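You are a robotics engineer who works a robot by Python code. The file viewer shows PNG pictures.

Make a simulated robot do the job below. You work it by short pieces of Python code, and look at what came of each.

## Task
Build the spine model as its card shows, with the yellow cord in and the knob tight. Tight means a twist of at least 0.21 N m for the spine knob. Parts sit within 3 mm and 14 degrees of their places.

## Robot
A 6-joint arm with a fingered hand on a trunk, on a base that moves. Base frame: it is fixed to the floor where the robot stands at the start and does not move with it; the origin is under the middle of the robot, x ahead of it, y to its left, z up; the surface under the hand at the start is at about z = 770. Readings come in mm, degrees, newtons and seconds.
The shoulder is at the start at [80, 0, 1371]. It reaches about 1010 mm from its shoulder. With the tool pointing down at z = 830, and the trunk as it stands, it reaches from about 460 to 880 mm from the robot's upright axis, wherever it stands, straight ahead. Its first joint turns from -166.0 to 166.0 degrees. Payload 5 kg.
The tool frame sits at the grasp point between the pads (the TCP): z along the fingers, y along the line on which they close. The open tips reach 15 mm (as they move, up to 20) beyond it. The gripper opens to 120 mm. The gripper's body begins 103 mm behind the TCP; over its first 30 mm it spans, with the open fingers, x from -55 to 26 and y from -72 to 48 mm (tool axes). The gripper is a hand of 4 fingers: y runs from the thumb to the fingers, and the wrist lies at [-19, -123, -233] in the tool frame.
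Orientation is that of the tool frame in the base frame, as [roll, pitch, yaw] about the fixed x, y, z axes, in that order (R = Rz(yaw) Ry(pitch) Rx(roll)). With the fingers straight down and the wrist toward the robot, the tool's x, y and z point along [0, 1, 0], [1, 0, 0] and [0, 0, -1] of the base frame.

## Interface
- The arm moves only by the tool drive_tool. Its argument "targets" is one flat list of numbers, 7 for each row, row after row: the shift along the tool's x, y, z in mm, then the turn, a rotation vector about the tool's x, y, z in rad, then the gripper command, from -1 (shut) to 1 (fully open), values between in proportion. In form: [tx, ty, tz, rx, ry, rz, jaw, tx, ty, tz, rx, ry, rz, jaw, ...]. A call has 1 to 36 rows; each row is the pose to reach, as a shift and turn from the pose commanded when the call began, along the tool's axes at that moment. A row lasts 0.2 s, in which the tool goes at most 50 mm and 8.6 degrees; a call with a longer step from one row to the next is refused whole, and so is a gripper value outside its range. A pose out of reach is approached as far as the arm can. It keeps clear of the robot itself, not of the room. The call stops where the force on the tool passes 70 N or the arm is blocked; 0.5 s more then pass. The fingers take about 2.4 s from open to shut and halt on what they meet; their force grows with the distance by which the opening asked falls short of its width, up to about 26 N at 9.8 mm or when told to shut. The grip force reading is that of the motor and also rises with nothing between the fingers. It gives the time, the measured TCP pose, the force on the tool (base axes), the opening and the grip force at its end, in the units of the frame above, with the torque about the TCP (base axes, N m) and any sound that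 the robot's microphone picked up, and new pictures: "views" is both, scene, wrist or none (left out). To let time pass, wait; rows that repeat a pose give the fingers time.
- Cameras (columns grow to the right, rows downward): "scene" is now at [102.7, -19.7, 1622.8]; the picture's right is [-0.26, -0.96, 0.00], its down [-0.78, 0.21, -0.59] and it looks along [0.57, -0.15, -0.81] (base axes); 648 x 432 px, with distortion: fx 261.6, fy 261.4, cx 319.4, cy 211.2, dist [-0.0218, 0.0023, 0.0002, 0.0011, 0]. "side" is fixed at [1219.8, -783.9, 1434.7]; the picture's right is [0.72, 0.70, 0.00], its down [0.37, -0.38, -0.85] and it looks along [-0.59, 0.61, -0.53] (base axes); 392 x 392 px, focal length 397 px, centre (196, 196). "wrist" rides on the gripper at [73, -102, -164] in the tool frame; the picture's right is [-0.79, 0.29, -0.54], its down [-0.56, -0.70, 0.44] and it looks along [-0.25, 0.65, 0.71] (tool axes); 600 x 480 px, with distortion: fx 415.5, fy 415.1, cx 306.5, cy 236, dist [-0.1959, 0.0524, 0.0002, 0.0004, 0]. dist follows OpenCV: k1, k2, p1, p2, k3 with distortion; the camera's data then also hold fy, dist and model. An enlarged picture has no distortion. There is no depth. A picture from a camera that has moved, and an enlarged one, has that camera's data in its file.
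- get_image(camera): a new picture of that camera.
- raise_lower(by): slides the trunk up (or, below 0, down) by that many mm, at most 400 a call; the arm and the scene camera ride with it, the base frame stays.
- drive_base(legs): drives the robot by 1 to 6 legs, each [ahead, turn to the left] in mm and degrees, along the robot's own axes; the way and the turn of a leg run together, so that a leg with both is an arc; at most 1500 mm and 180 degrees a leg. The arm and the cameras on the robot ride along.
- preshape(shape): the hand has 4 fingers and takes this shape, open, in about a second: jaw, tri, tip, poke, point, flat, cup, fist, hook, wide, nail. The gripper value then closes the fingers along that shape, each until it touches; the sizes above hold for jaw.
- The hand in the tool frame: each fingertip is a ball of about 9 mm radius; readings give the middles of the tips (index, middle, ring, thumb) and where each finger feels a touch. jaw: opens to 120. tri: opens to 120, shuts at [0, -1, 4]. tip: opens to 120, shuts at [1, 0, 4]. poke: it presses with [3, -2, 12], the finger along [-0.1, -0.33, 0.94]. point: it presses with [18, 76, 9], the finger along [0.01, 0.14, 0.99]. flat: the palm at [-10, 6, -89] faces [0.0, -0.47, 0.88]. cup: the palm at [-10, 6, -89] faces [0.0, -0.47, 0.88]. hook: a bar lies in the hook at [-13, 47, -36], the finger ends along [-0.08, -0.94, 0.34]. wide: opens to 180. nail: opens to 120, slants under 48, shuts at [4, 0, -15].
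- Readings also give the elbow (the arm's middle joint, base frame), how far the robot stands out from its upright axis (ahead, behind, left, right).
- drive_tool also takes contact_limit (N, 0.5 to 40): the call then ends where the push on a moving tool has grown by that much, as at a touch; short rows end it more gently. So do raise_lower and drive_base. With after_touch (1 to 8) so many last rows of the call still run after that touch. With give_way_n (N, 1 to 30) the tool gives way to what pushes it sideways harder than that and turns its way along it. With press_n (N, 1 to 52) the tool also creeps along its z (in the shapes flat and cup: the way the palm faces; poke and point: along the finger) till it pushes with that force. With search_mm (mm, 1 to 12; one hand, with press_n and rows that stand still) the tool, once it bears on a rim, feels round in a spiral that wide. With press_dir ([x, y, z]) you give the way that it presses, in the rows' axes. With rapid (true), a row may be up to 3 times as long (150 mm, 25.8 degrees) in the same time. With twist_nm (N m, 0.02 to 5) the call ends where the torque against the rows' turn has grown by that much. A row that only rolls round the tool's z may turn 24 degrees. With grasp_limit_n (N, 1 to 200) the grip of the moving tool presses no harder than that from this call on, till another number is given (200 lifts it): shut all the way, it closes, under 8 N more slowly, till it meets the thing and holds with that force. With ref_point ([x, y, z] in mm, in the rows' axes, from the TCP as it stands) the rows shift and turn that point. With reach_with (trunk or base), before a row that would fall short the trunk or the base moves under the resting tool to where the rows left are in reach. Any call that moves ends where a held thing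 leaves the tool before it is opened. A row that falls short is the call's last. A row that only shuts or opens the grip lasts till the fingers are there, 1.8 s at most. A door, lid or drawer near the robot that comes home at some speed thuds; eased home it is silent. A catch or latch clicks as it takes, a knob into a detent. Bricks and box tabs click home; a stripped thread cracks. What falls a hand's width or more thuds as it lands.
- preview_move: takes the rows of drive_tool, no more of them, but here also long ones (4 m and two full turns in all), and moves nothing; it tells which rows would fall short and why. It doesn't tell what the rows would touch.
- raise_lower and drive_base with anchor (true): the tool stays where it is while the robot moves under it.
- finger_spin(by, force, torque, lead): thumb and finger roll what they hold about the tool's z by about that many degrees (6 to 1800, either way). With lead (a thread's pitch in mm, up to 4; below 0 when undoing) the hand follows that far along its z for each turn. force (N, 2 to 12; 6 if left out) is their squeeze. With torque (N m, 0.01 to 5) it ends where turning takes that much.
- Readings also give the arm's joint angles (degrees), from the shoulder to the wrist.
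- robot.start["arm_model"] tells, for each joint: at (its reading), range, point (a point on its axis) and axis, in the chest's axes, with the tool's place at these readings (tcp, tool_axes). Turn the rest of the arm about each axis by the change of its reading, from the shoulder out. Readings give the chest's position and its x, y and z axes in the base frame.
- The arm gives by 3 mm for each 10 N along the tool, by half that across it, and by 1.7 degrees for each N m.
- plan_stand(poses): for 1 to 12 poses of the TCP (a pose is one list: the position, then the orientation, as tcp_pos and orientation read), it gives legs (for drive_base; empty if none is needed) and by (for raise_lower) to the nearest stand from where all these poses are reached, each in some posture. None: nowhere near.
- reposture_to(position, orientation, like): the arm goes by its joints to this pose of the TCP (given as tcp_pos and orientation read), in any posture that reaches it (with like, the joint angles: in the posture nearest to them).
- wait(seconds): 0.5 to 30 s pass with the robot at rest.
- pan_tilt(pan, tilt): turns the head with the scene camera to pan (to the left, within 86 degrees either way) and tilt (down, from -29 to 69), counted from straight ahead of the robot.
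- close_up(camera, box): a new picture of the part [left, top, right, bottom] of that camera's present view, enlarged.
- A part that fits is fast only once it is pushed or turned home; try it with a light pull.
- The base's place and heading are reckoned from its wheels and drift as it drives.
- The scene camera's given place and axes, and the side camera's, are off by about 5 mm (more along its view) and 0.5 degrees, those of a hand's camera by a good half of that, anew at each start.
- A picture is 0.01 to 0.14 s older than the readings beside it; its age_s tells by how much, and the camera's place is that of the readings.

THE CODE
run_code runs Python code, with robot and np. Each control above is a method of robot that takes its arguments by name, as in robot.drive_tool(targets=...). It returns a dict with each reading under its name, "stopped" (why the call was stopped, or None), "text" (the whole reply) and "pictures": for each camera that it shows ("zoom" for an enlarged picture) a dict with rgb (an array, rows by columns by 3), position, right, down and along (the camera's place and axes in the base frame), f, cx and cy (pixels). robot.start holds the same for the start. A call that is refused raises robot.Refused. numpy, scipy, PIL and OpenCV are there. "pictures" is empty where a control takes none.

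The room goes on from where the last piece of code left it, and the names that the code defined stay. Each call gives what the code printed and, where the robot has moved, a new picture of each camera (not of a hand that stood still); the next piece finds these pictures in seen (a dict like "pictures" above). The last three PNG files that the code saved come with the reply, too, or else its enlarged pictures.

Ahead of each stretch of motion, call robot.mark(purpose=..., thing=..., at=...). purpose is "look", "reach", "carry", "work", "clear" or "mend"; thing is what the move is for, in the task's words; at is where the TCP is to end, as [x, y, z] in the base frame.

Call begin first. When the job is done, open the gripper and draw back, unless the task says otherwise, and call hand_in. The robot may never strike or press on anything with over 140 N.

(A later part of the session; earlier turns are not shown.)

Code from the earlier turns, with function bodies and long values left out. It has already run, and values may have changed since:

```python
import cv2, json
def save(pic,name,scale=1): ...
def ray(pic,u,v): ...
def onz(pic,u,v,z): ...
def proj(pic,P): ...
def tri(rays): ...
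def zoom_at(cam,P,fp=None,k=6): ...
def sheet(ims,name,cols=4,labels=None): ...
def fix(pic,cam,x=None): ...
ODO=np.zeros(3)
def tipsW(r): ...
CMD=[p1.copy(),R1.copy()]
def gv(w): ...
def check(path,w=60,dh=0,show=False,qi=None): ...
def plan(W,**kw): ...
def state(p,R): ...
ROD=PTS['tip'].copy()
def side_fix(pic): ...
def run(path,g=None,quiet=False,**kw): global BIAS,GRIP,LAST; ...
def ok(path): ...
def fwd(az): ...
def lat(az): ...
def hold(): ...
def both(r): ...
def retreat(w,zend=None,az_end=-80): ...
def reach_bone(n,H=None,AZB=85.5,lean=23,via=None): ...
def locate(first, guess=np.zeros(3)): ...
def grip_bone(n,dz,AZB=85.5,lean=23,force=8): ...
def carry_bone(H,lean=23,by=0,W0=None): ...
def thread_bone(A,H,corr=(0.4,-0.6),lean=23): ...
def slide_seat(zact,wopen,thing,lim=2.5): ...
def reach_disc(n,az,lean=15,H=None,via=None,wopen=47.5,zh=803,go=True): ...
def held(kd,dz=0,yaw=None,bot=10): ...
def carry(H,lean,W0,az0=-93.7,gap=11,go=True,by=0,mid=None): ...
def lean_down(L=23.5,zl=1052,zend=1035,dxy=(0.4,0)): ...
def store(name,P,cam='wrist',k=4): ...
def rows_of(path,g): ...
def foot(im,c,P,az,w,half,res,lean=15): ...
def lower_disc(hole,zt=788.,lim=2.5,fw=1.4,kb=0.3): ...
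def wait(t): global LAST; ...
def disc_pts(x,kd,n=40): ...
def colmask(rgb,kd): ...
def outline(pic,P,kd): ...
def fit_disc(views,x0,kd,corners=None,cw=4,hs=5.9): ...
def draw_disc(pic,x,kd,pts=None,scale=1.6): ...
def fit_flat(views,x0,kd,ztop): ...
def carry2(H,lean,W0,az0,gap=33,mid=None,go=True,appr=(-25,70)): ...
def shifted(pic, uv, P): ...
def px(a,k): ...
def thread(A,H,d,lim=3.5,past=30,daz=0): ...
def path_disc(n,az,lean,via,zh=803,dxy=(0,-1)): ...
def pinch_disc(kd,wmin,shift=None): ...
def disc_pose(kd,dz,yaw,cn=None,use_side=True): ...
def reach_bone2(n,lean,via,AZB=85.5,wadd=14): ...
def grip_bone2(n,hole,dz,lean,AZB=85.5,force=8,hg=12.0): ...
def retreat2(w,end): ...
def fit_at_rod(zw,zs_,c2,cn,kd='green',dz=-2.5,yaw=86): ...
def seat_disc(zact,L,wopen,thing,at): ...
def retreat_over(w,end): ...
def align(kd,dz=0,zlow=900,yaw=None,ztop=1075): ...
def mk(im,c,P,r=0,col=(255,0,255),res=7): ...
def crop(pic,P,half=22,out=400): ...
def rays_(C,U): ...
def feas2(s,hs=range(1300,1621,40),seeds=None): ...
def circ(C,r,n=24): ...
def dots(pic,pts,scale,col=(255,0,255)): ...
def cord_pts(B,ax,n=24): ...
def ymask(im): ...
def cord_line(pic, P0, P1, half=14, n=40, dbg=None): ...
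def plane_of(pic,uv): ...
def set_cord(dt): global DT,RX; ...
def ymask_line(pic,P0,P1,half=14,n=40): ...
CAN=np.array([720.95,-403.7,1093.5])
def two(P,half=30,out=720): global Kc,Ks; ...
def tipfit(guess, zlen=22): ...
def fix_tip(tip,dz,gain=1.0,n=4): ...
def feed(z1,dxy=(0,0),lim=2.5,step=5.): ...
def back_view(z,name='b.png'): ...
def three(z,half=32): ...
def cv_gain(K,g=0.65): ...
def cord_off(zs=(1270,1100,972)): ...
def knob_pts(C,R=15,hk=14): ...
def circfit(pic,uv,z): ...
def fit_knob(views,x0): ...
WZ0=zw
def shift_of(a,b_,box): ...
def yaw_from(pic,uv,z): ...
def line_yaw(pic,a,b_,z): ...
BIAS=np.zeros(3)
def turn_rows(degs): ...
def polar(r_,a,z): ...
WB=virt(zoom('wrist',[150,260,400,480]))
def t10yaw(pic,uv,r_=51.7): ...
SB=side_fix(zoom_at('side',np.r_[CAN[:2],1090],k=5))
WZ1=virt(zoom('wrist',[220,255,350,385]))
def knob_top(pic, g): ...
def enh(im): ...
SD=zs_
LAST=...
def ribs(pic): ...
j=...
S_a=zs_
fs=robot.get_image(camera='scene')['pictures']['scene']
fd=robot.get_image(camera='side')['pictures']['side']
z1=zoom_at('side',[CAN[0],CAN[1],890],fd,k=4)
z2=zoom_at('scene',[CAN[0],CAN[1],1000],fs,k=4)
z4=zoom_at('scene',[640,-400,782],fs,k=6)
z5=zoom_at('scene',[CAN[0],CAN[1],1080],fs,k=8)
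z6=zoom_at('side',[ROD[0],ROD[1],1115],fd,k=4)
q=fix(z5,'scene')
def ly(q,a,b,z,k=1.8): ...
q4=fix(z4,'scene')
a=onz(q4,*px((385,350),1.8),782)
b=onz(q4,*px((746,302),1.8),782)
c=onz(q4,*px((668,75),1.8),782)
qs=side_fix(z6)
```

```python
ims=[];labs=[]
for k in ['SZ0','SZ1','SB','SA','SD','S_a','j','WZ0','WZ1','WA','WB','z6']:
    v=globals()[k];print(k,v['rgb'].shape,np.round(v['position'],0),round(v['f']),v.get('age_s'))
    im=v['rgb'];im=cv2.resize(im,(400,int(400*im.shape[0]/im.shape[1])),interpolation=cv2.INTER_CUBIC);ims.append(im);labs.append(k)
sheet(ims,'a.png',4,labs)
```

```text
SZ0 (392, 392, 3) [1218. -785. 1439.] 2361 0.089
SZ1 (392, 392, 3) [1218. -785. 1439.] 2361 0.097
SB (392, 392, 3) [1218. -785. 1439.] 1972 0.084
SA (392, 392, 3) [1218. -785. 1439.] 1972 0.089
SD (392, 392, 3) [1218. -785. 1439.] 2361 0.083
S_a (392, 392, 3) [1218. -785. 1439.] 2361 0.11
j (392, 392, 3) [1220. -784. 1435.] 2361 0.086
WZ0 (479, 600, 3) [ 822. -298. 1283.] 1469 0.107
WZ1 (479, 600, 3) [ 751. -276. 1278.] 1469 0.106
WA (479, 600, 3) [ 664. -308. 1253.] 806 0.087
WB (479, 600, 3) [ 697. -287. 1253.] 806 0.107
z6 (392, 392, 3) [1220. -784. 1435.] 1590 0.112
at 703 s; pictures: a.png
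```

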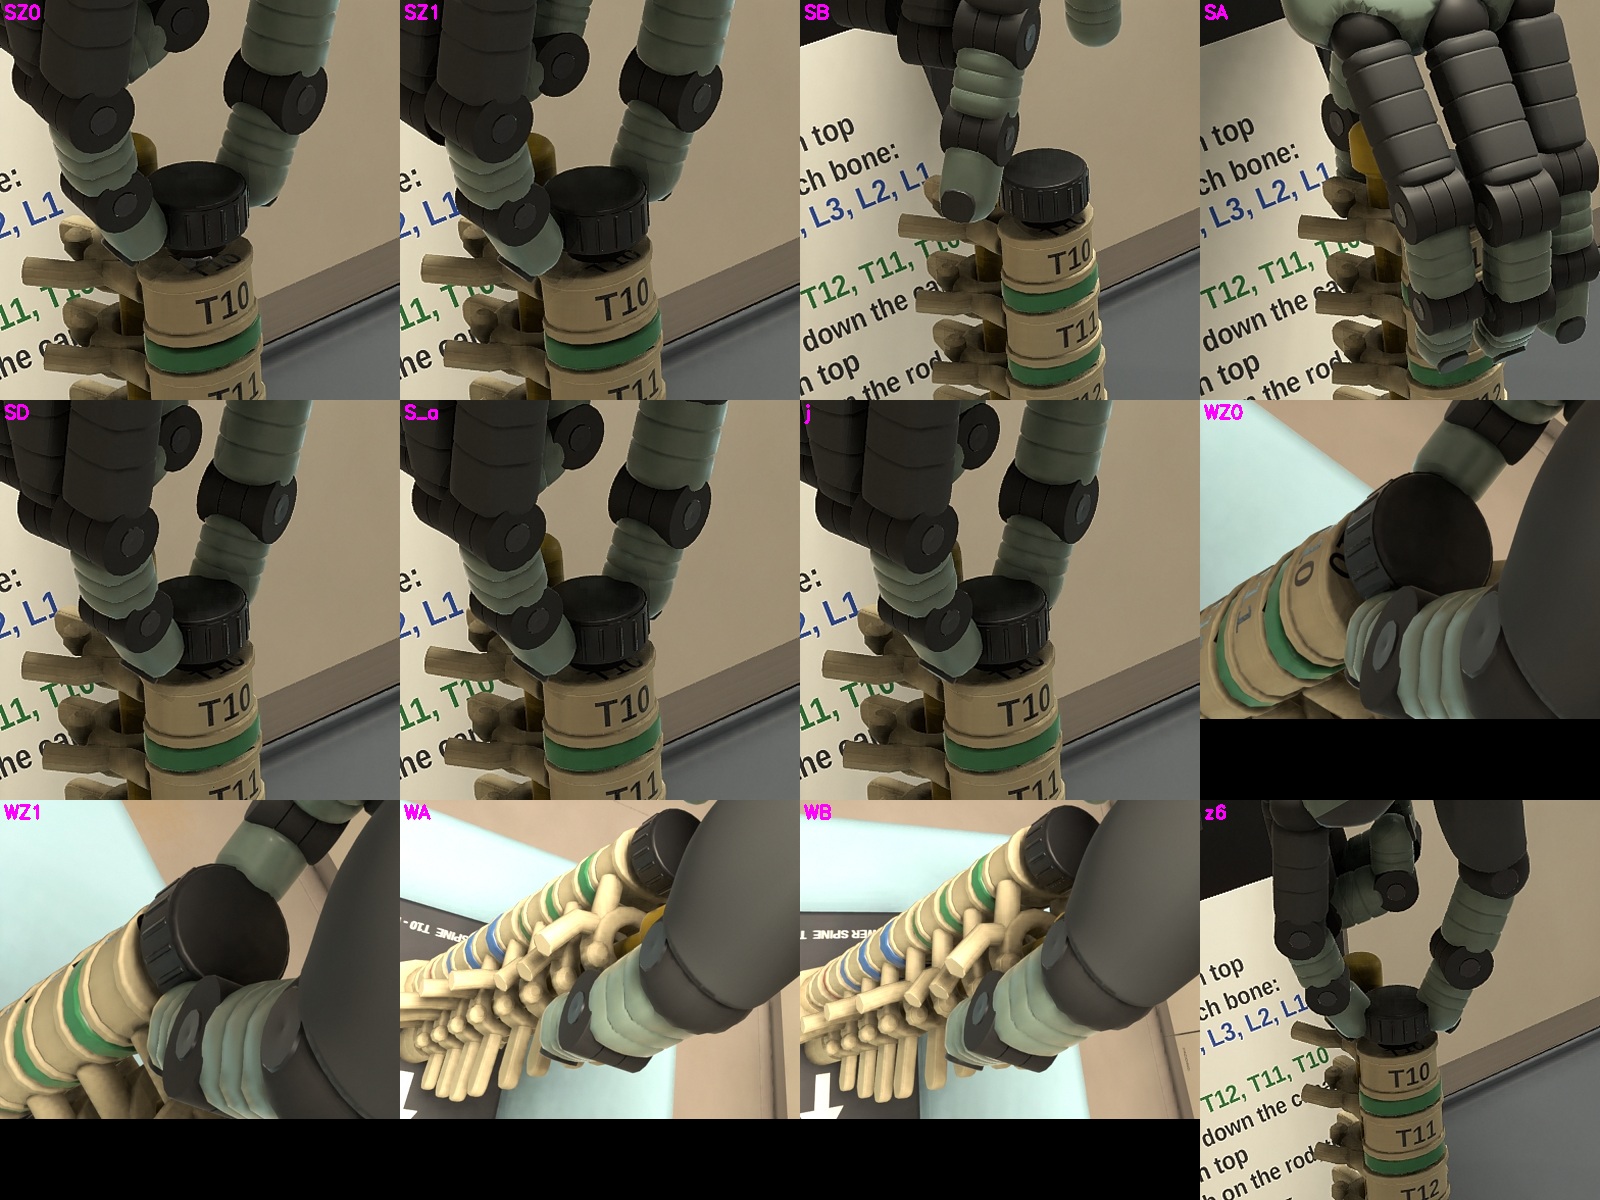

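```python
def avgz(P,k=6,n=6,cam='side'):
    fp=robot.get_image(camera=cam)['pictures'][cam]
    zs=[zoom_at(cam,P,fp,k=k) for _ in range(n)]
    o=dict(zs[0]);o['rgb']=np.mean([z['rgb'].astype(float) for z in zs],0).round().astype(np.uint8)
    return side_fix(o) if cam=='side' else fix(o,cam)
N0=avgz([ROD[0],ROD[1],1105])
rows=[]
for p_ in [SB,SD,S_a,side_fix(j),N0]:
    rows.append(cv2.resize(ribs(p_),None,fx=1.8,fy=1.2))
sheet(rows,'a.png',1,['SB','SD','S_a','j','now'])
save(cv_gain(N0,.55),'b.png',2.6)
w_=robot.get_image(camera='wrist')['pictures']['wrist']
zw_=zoom_at('wrist',[ROD[0],ROD[1],1110],w_,k=3.5)
save(cv_gain(zw_,.6),'c.png',1.8)
```

```text
at 703 s; pictures: a.png, b.png, c.png
```

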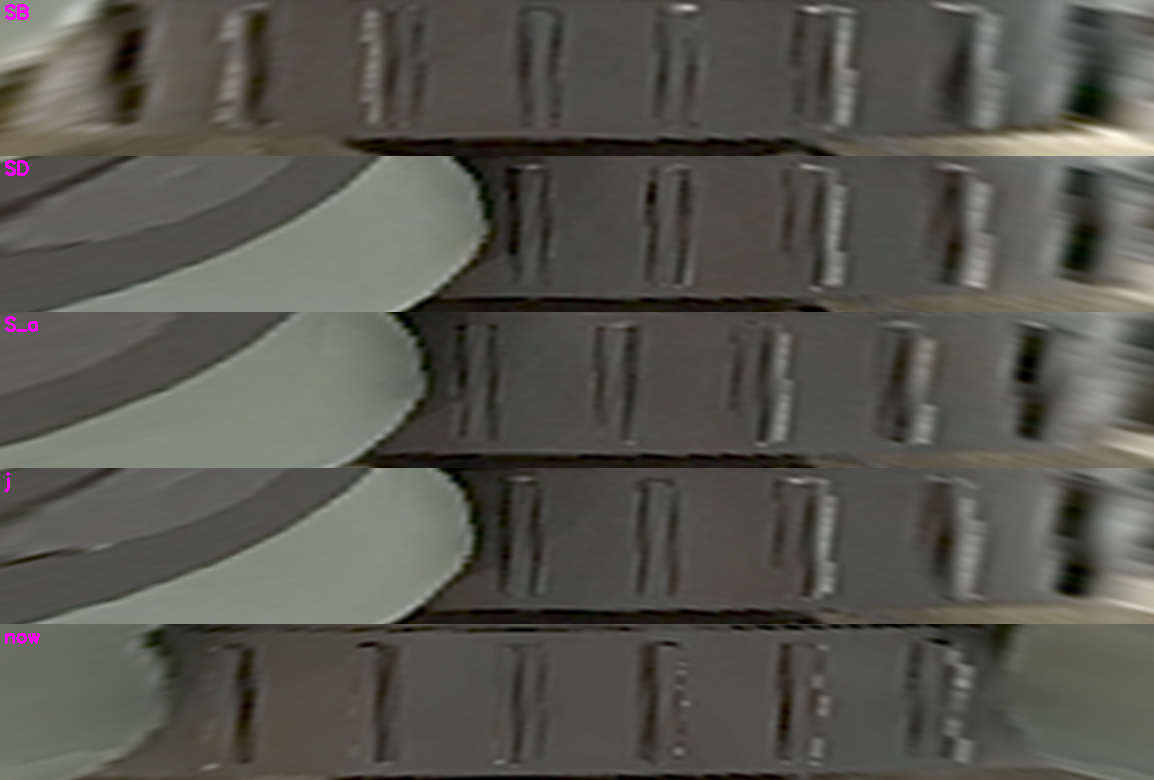

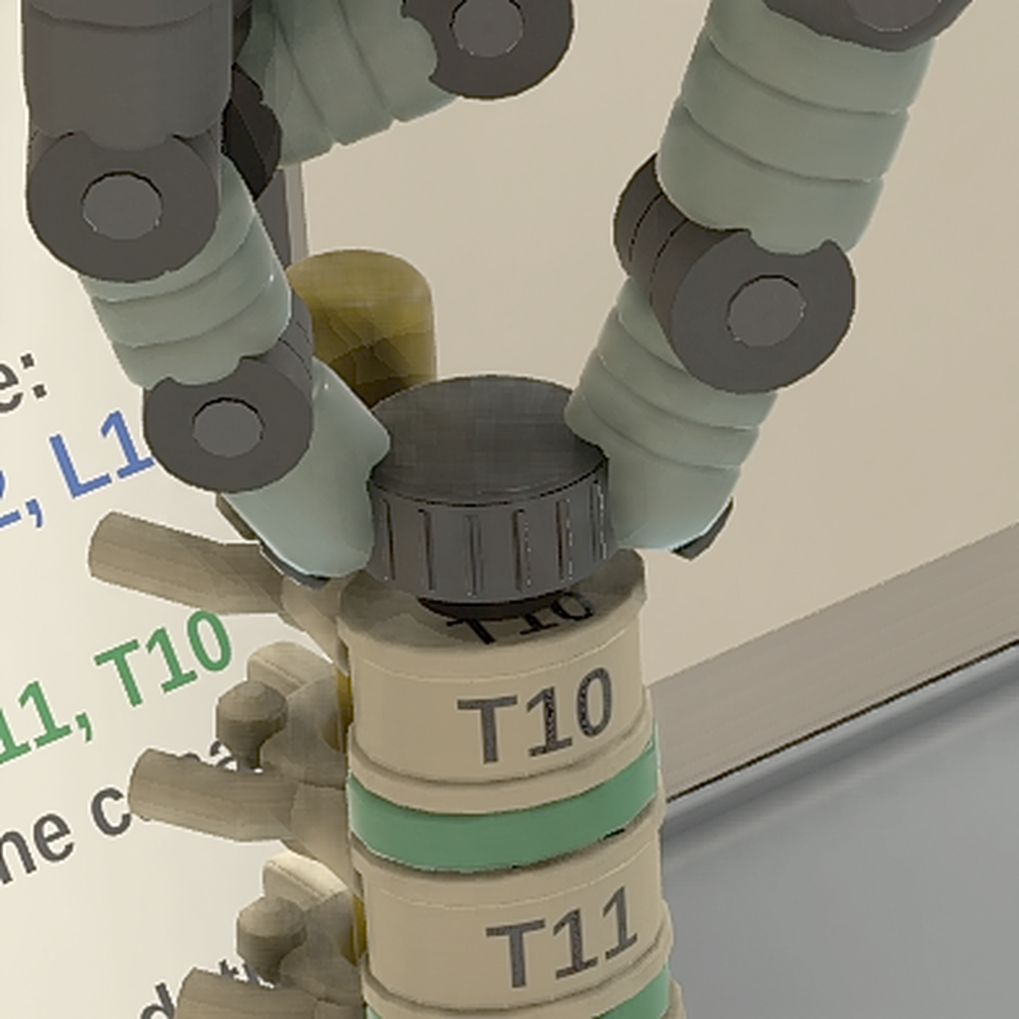

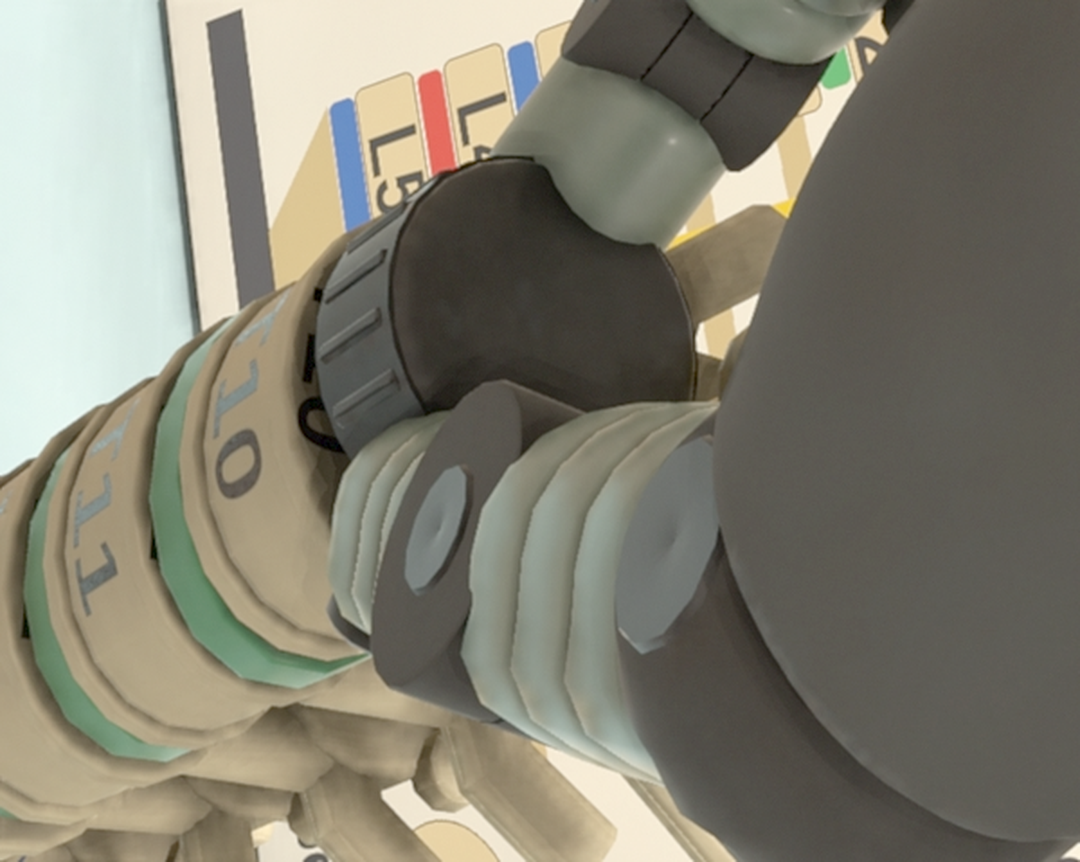

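```python
def topview(pic,c,z=1117.7,half=17,n=400):
    g=np.linspace(-half,half,n);X,Y=np.meshgrid(-g,-g,indexing='ij')   # rows: +x up, cols: +y left
    P=np.c_[c[0]+X.ravel(),c[1]+Y.ravel(),np.full(n*n,z)];uv=proj(pic,P).astype(np.float32).reshape(n,n,2)
    return cv2.remap(pic['rgb'].astype(np.float32),uv[...,0],uv[...,1],cv2.INTER_CUBIC)
zs=[zoom_at('wrist',[ROD[0],ROD[1],1112],w_,k=4) for _ in range(8)]
WN=dict(zs[0]);WN['rgb']=np.mean([z['rgb'].astype(float) for z in zs],0);WN=fix(WN,'wrist')
ims=[]
for p_,c in [(WZ0,ROD),(WZ1,ROD),(WB,ROD),(WN,ROD+[.3,-1,0]),(S_a,ROD),(N0,ROD+[.3,-1,0])]:
    t=topview(p_,c).mean(2);t=cv2.GaussianBlur(t,(0,0),3);m=np.median(t[150:250,150:250])
    ims.append(np.repeat(np.clip(128+(t/m-1)*500,0,255).astype(np.uint8)[...,None],3,2))
sheet(ims,'a.png',3,['WZ0','WZ1','WB','WN','S_a','N0'])
print(t10yaw(S_a,px((26,259),400/392)),t10yaw(SD,px((24,263),400/392)),t10yaw(N0,px((100,540),2.6)))
```

```text
(np.float64(-2.0), np.float64(52.0)) (np.float64(0.6), np.float64(51.8)) (np.float64(-13.7), np.float64(52.1))
at 703 s; pictures: a.png
```

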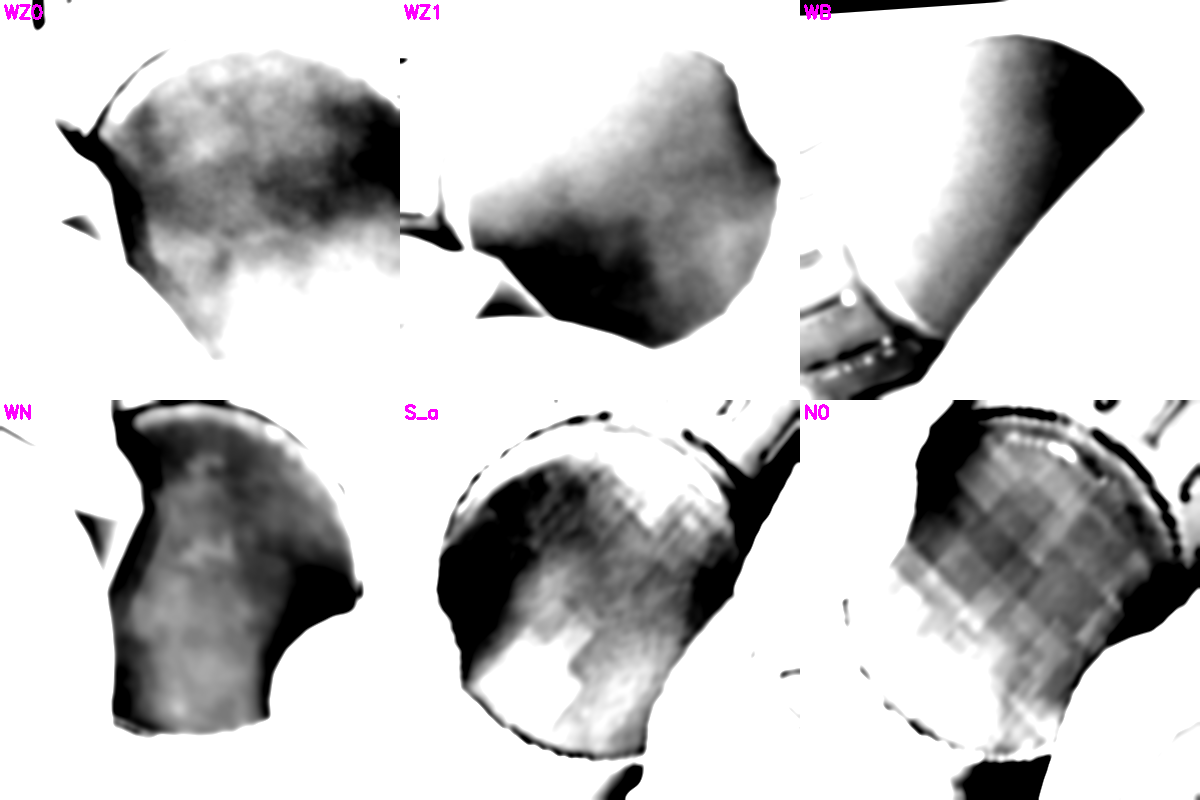

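```python
robot.mark(purpose='work',thing='spine knob',at=[751,-407,1113.5])
PICS=[N0];LOG=[]
for i in range(3):
    rows=turn_rows([1.25,2.5,3.75,5])
    if i==0: rows=[(p+np.array([0,0,-1.5*min(1,(k+1)/2)]),R) for k,(p,R) in enumerate(rows)]
    r=run(rows,g=-1,twist_nm=max(0.05,0.6-abs(LAST['ft_torque'][2])))
    print([l for l in r['text'].split('\n') if 'sound' in l.lower() or 'heard' in l.lower()])
    PICS.append(avgz([ROD[0],ROD[1],1105],n=3));LOG.append(r)
    if r['stopped']: break
sheet([cv2.resize(ribs(p_),None,fx=1.8,fy=1.2) for p_ in PICS],'a.png',1,list(range(len(PICS))))
sheet([cv_gain(p_,.6)['rgb'] for p_ in PICS],'b.png',4)
```

```text
t 703.8 stopped None | pinch [ 751.48 -407.57 1110.68 -129.4     0.2 ] | err [ 1.12 -0.52  1.05] [ 0.09 -0.2  -0.2 ] | F [3.7, -2.6, -1.0] T [-0.04, 0.01, 0.3] | w 18.3 26.2 | tips [2.6, 14.3, 4.5] [-0.6, -18.9, 2.8] | h 1531.0 q [  25.   54.    0.   46.  -39. -106.   95.]
[]
t 704.9 stopped None | pinch [ 751.   -408.85 1111.38 -134.4     0.3 ] | err [ 0.61 -1.78  1.75] [-0.21 -0.07 -0.2 ] | F [4.3, -1.6, 1.3] T [0.01, -0.04, 0.47] | w 18.3 25.6 | tips [1.3, 15.2, 4.6] [-2.4, -18.9, 3.2] | h 1531.1 q [  25.   58.    0.   39.  -38. -107.  101.]
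[]
t 706.0 stopped None | pinch [ 749.11 -404.02 1109.67 -139.7     0.3 ] | err [-1.3   3.06  0.05] [-0.35  0.1  -0.5 ] | F [-3.4, 6.8, 1.0] T [-0.02, 0.0, 0.22] | w 18.2 26.1 | tips [1.7, 16.1, 4.2] [1.7, -18.2, 1.9] | h 1530.5 q [  25.   61.    0.   31.  -37. -107.  108.]
[]
at 706 s; pictures: scene, wrist, side, a.png, b.png
```

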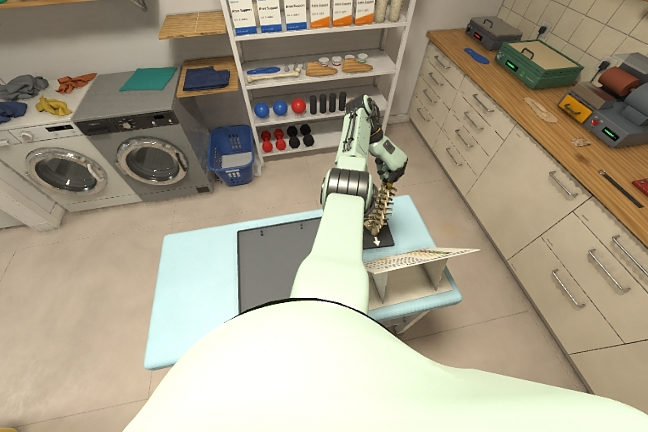

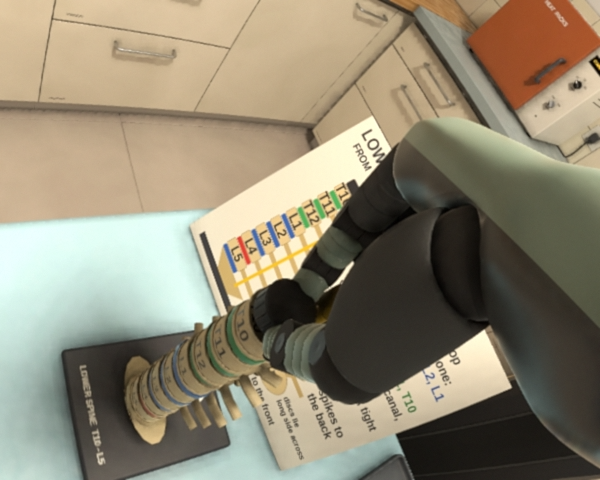

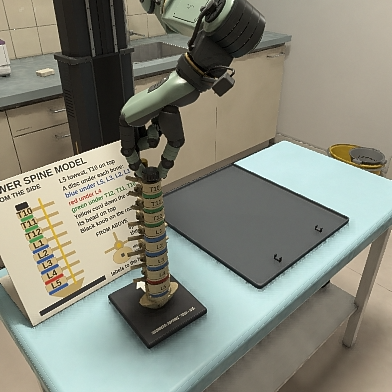

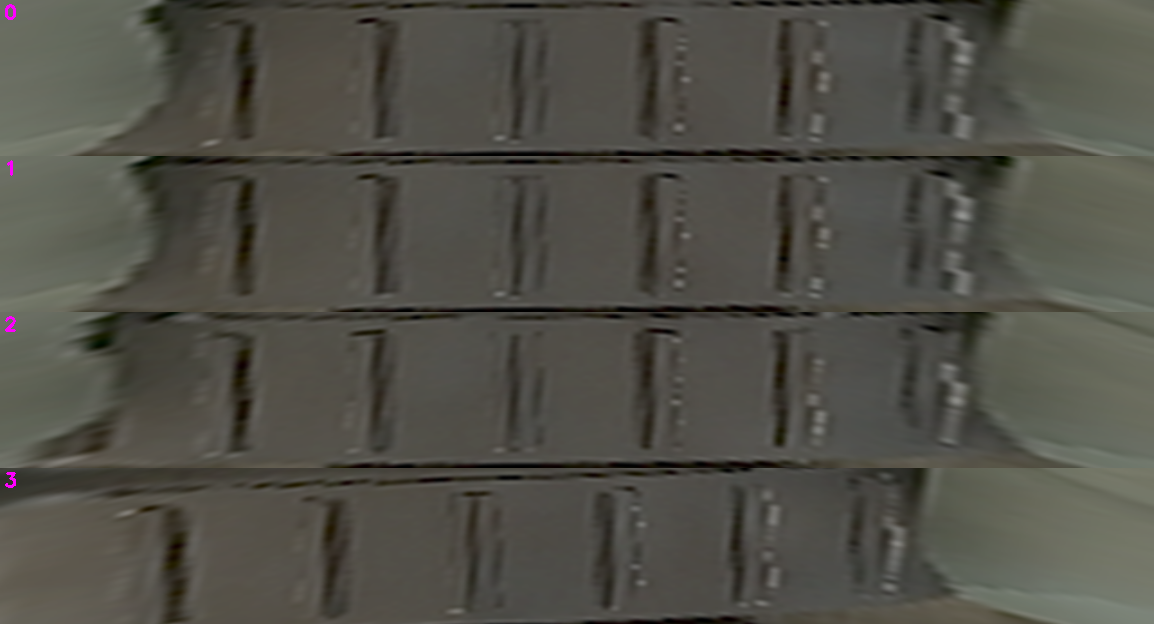

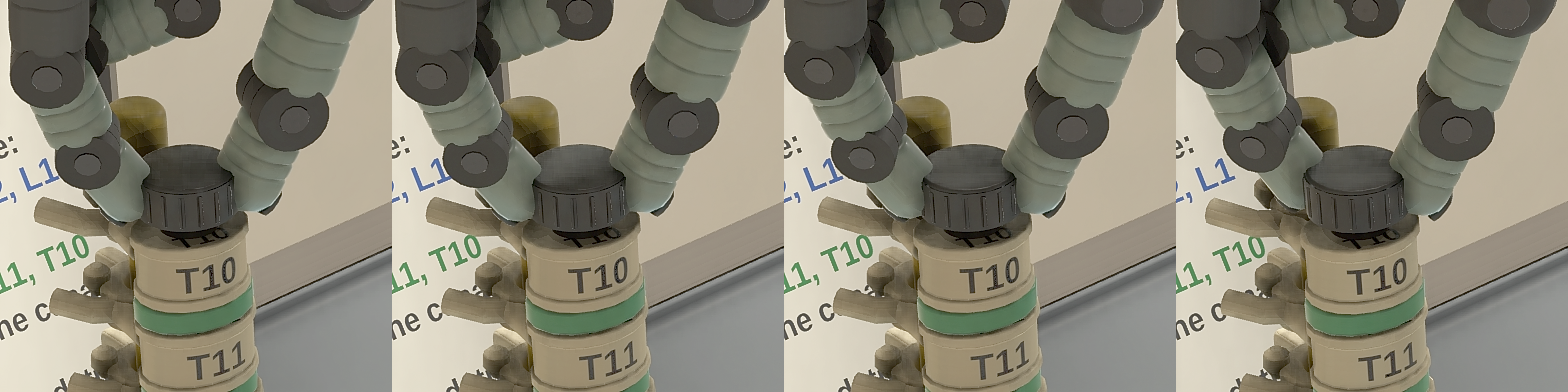

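```python
print(LAST['text']);print(BIAS)
fd=robot.get_image(camera='side')['pictures']['side']
z1b=zoom_at('side',[CAN[0],CAN[1],890],fd,k=4)
save(z1b,'a.png',2.4)
```

```text
time_s: 706.0
tcp_pos: [748.4, -404.2, 1113.7]
orientation: [177.9, -0.3, -49.7]
contact_force: [-3.4, 6.8, 1.0]
ft_torque: [-0.02, 0.0, 0.22]
width: 18.2
gripper_force: 26.1
shape: tip
fingertips: [[1.7, 16.1, 4.2], [-11.0, -2.8, -69.4], [-32.6, -4.7, -78.2], [1.7, -18.2, 1.9]]
touch: [[2.3, 12.6, 3.9], -, -, [4.6, -14.7, 2.2]]
joint angles: [25.1, 61.2, 0.0, 31.1, -36.7, -106.8, 108.1]
elbow: [527.7, -164.1, 1368.9]
joints allow a turn about the tool's z of: [0.0, -190.0]
trunk travel left (down, up): [-810.0, 30.0]
robot x, y, heading: [108.4, 0.9, -0.1]
stands out: [801.0, 296.0, 338.0, 452.0]
chest position: [107.2, 0.3, 1530.5]
chest axes: [[1.0, -0.0014, 0.0005], [0.0014, 1.0, -0.0004], [-0.0005, 0.0004, 1.0]]
head pan, tilt: [-15.3, 54.0]
[-0.5   1.34  0.54]
at 706 s; pictures: a.png
```

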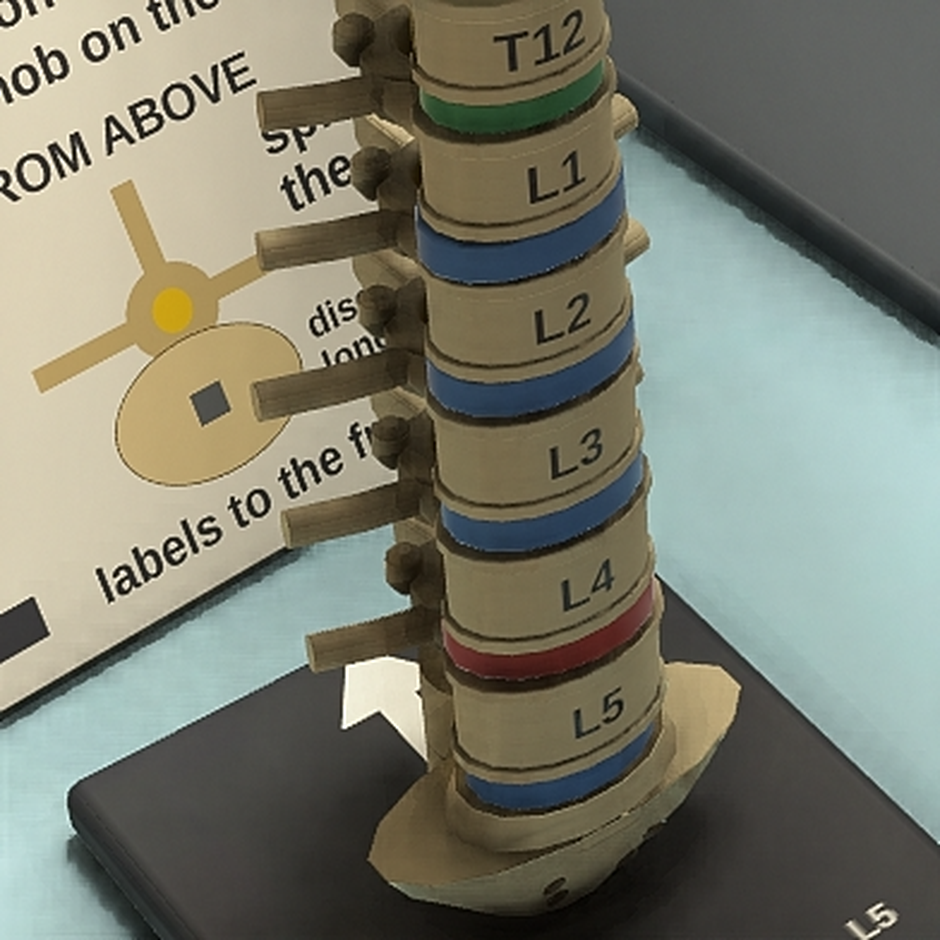

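```python
robot.mark(purpose='clear',thing='spine knob',at=[745,-395,1175])
p0,R0=CMD[0].copy(),CMD[1].copy()
rows=[(p0+np.array([-.5,1,.5]),R0),(p0+np.array([-.5,1,1]),R0),(p0+np.array([0,1,1]),R0)]
run(rows,g=[gv(22),gv(32),gv(42)])
print(tipsW(LAST).round(1))
s=state(*CMD)
path=plan([[s[0],s[1],1125,s[3]+2,0],[s[0],s[1],1150,s[3]+8,0],[745,-395,1172,s[3]+25,0]])
check(path,w=42);print(ok(path))
if LAST['width']>34 and np.linalg.norm(LAST['contact_force'])<2.5:
    run(path,g=gv(42))
```

```text
t 707.8 stopped None | pinch [ 749.93 -406.82 1109.98 -140.      0.4 ] | err [-0.5  -0.74 -0.65] [-0.23 -0.19 -0.8 ] | F [0.0, -0.7, -0.1] T [0.05, 0.0, -0.03] | w 44.0 0.2 | tips [0.4, 29.4, 5.4] [-0.5, -30.6, 2.6] | h 1530.7 q [  25.   61.    0.   31.  -37. -107.  109.]
[[ 726.8 -426.3 1109.5]
 [ 747.3 -393.9 1169.5]
 [ 735.5 -375.2 1179. ]
 [ 772.3 -387.  1110.4]]
rows 7 ikerr 0.0 j4min 37 j6min -111 armaxis-card 277 hand-card 266 hand-rod 14 lowest 1109
True
t 709.9 stopped None | pinch [ 745.45 -395.51 1171.48 -114.9    -0.1 ] | err [ 0.45 -0.51 -0.52] [ 0.04  0.09 -0.7 ] | F [-0.6, -0.4, 0.3] T [0.01, 0.03, 0.01] | w 44.2 0.1 | tips [0.4, 29.4, 5.4] [-0.5, -30.6, 2.6] | h 1530.7 q [  24.   49.    0.   68.  -42. -110.   73.]
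at 710 s; pictures: scene, wrist, side
```

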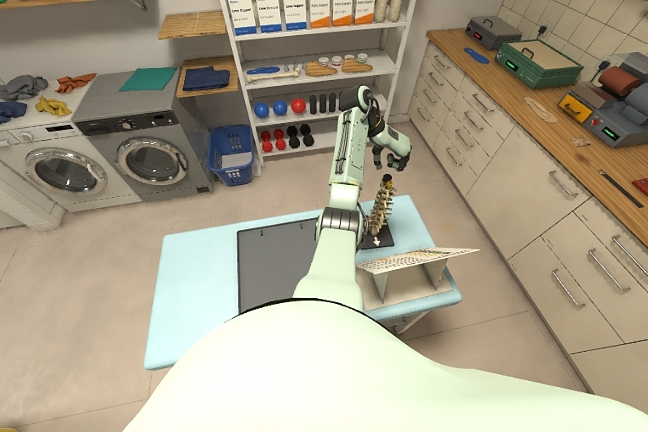

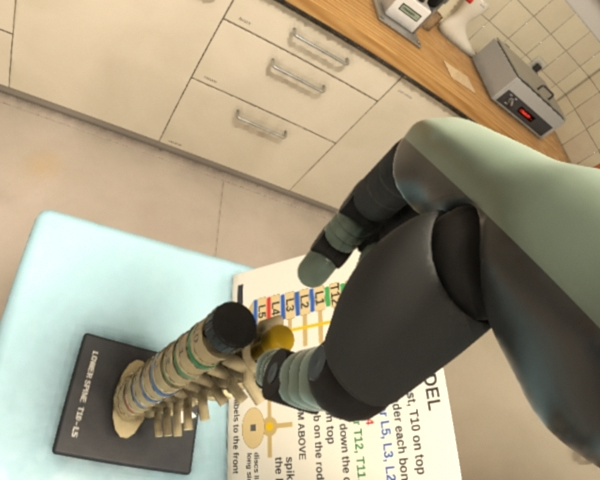

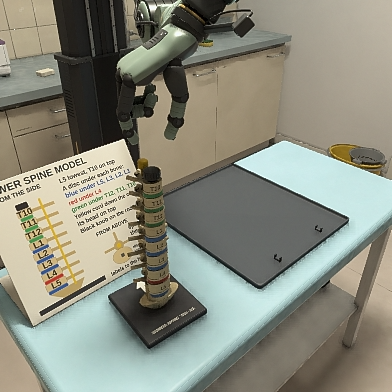

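```python
T1=avgz([CAN[0]+5,CAN[1],1085],k=8,n=4,cam='scene')
T2=avgz([CAN[0],CAN[1],930],k=8,n=4,cam='scene')
T3=avgz([ROD[0]-15,ROD[1],1085],k=5,n=4)
save(T1,'a.png',1.8);save(T2,'b.png',1.8);save(cv_gain(T3,.7),'c.png',2.6)
```

```text
at 710 s; pictures: a.png, b.png, c.png
```

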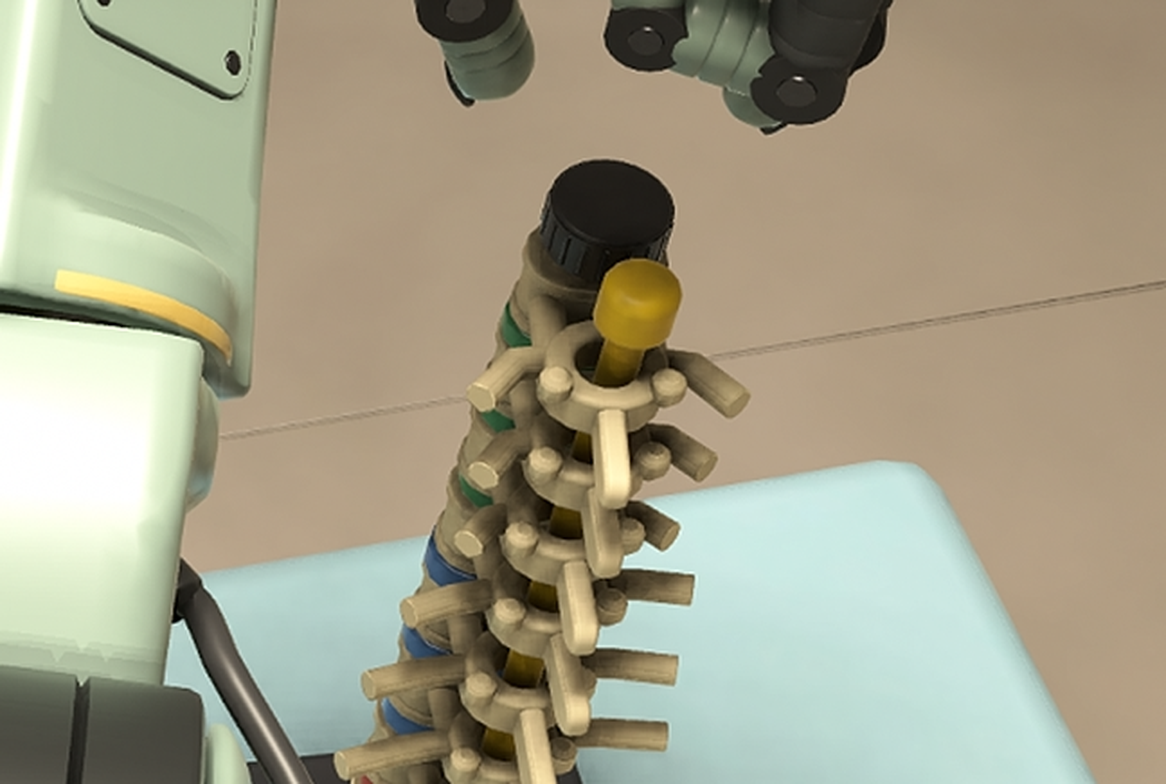

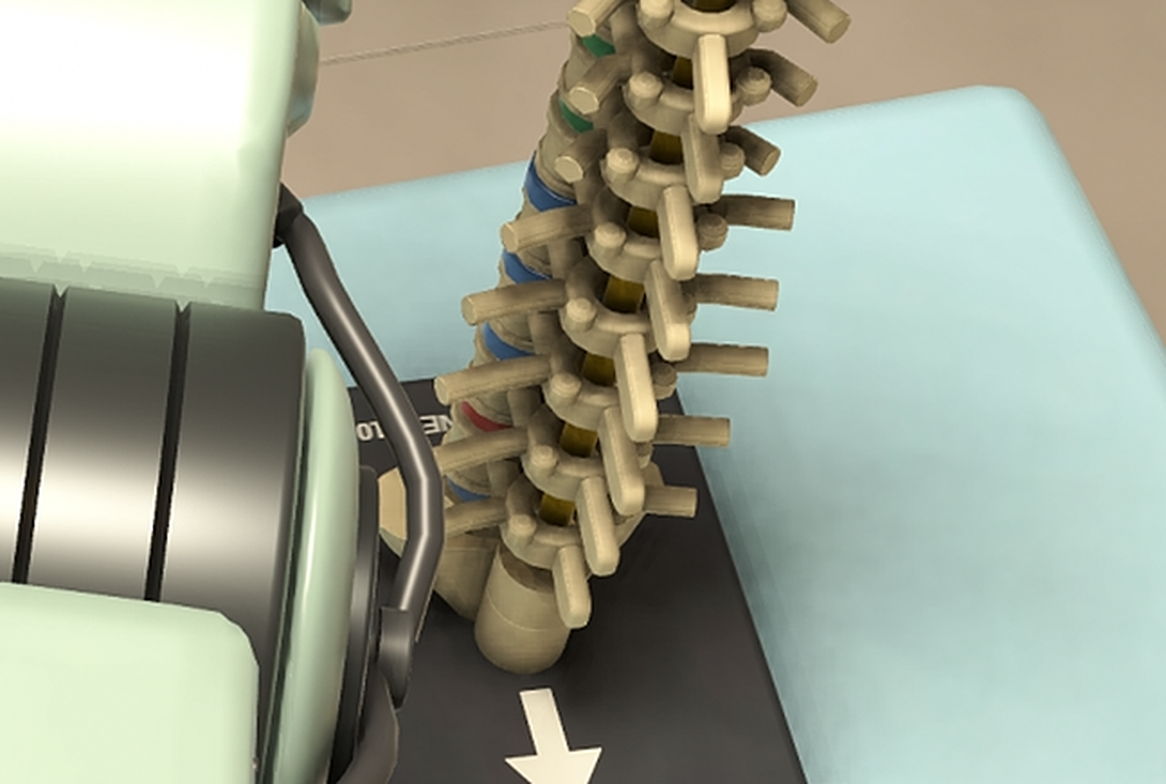

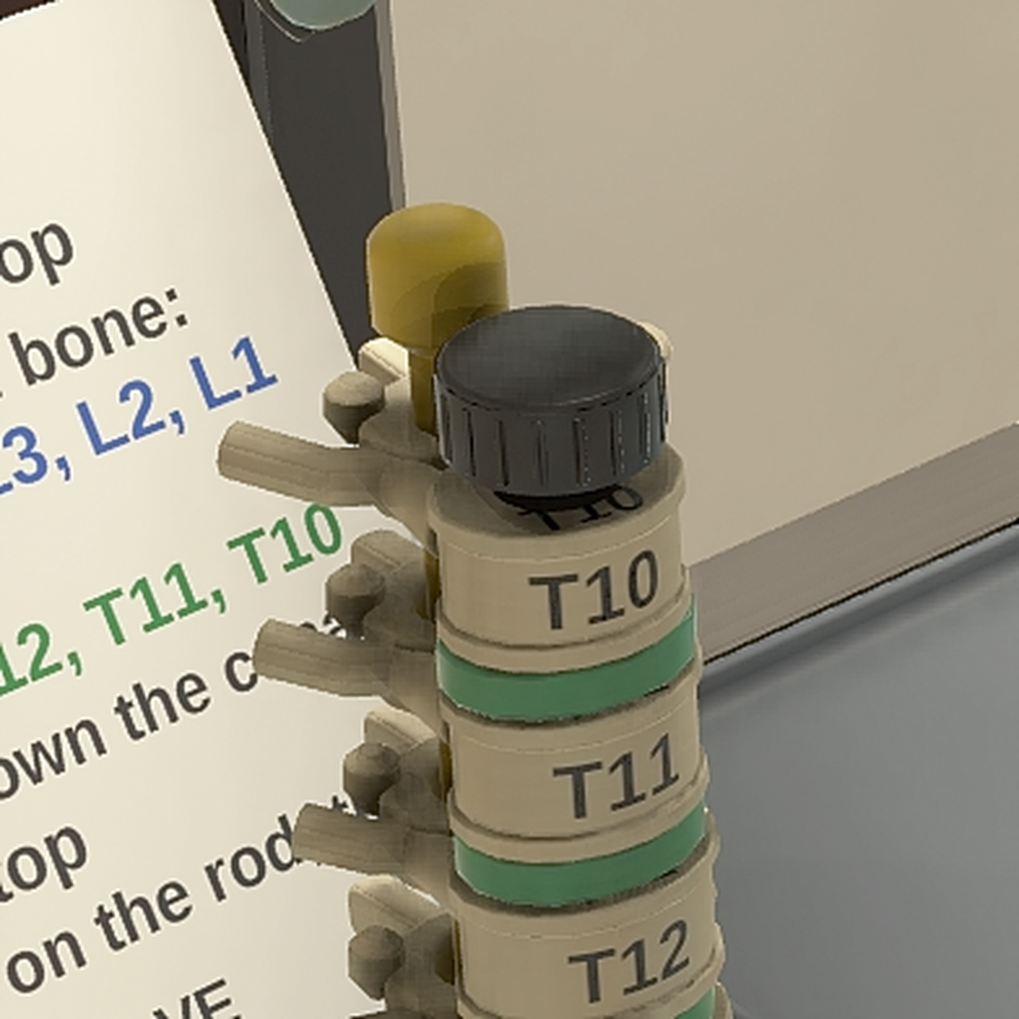

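```python
K,e=tri([ray(T1,*px((611,203),1.8)),ray(T3,*px((550,360),2.6))]);print('knob',K.round(1),np.round(e,1))
Bd,e=tri([ray(T1,*px((638,303),1.8)),ray(T3,*px((437,276),2.6))]);print('bead',Bd.round(1),np.round(e,1))
P4=avgz([680,-400,782],k=6,n=4,cam='scene')
P5=avgz([760,-405,782],k=3.5,n=4)
w_=robot.get_image(camera='wrist')['pictures']['wrist']
P6=fix(zoom_at('wrist',[760,-405,800],w_,k=2.2),'wrist')
save(cv_gain(P4,.7),'a.png',1.8);save(cv_gain(P5,.7),'b.png',2.6);save(cv_gain(P6,.7),'c.png',1.8)
# yellow cord centre line in T2
hsv=cv2.cvtColor(T2['rgb'],cv2.COLOR_RGB2HSV);m=((hsv[...,1]>175)&(hsv[...,0]>15)&(hsv[...,0]<35)).astype(np.uint8)
n,lab,st,cen=cv2.connectedComponentsWithStats(m)
for i in range(1,n):
    if st[i,4]>60: print(st[i],(cen[i]*1.8).round(0))
```

```text
knob [ 752.2 -407.1 1117.5] [0.3 0.3]
bead [ 721.4 -400.6 1116.5] [0.2 0.2]
[384   0  25   7 131] [713.   5.]
[373  32  12  17 143] [683.  72.]
[355  72  25  20 294] [664. 147.]
[344 110  23  23 246] [641. 221.]
[332 149  26  25 347] [621. 293.]
[321 196  21  19 280] [597. 369.]
[309 232  22  23 288] [575. 440.]
[297 271  24  22 272] [554. 510.]
at 710 s; pictures: a.png, b.png, c.png
```

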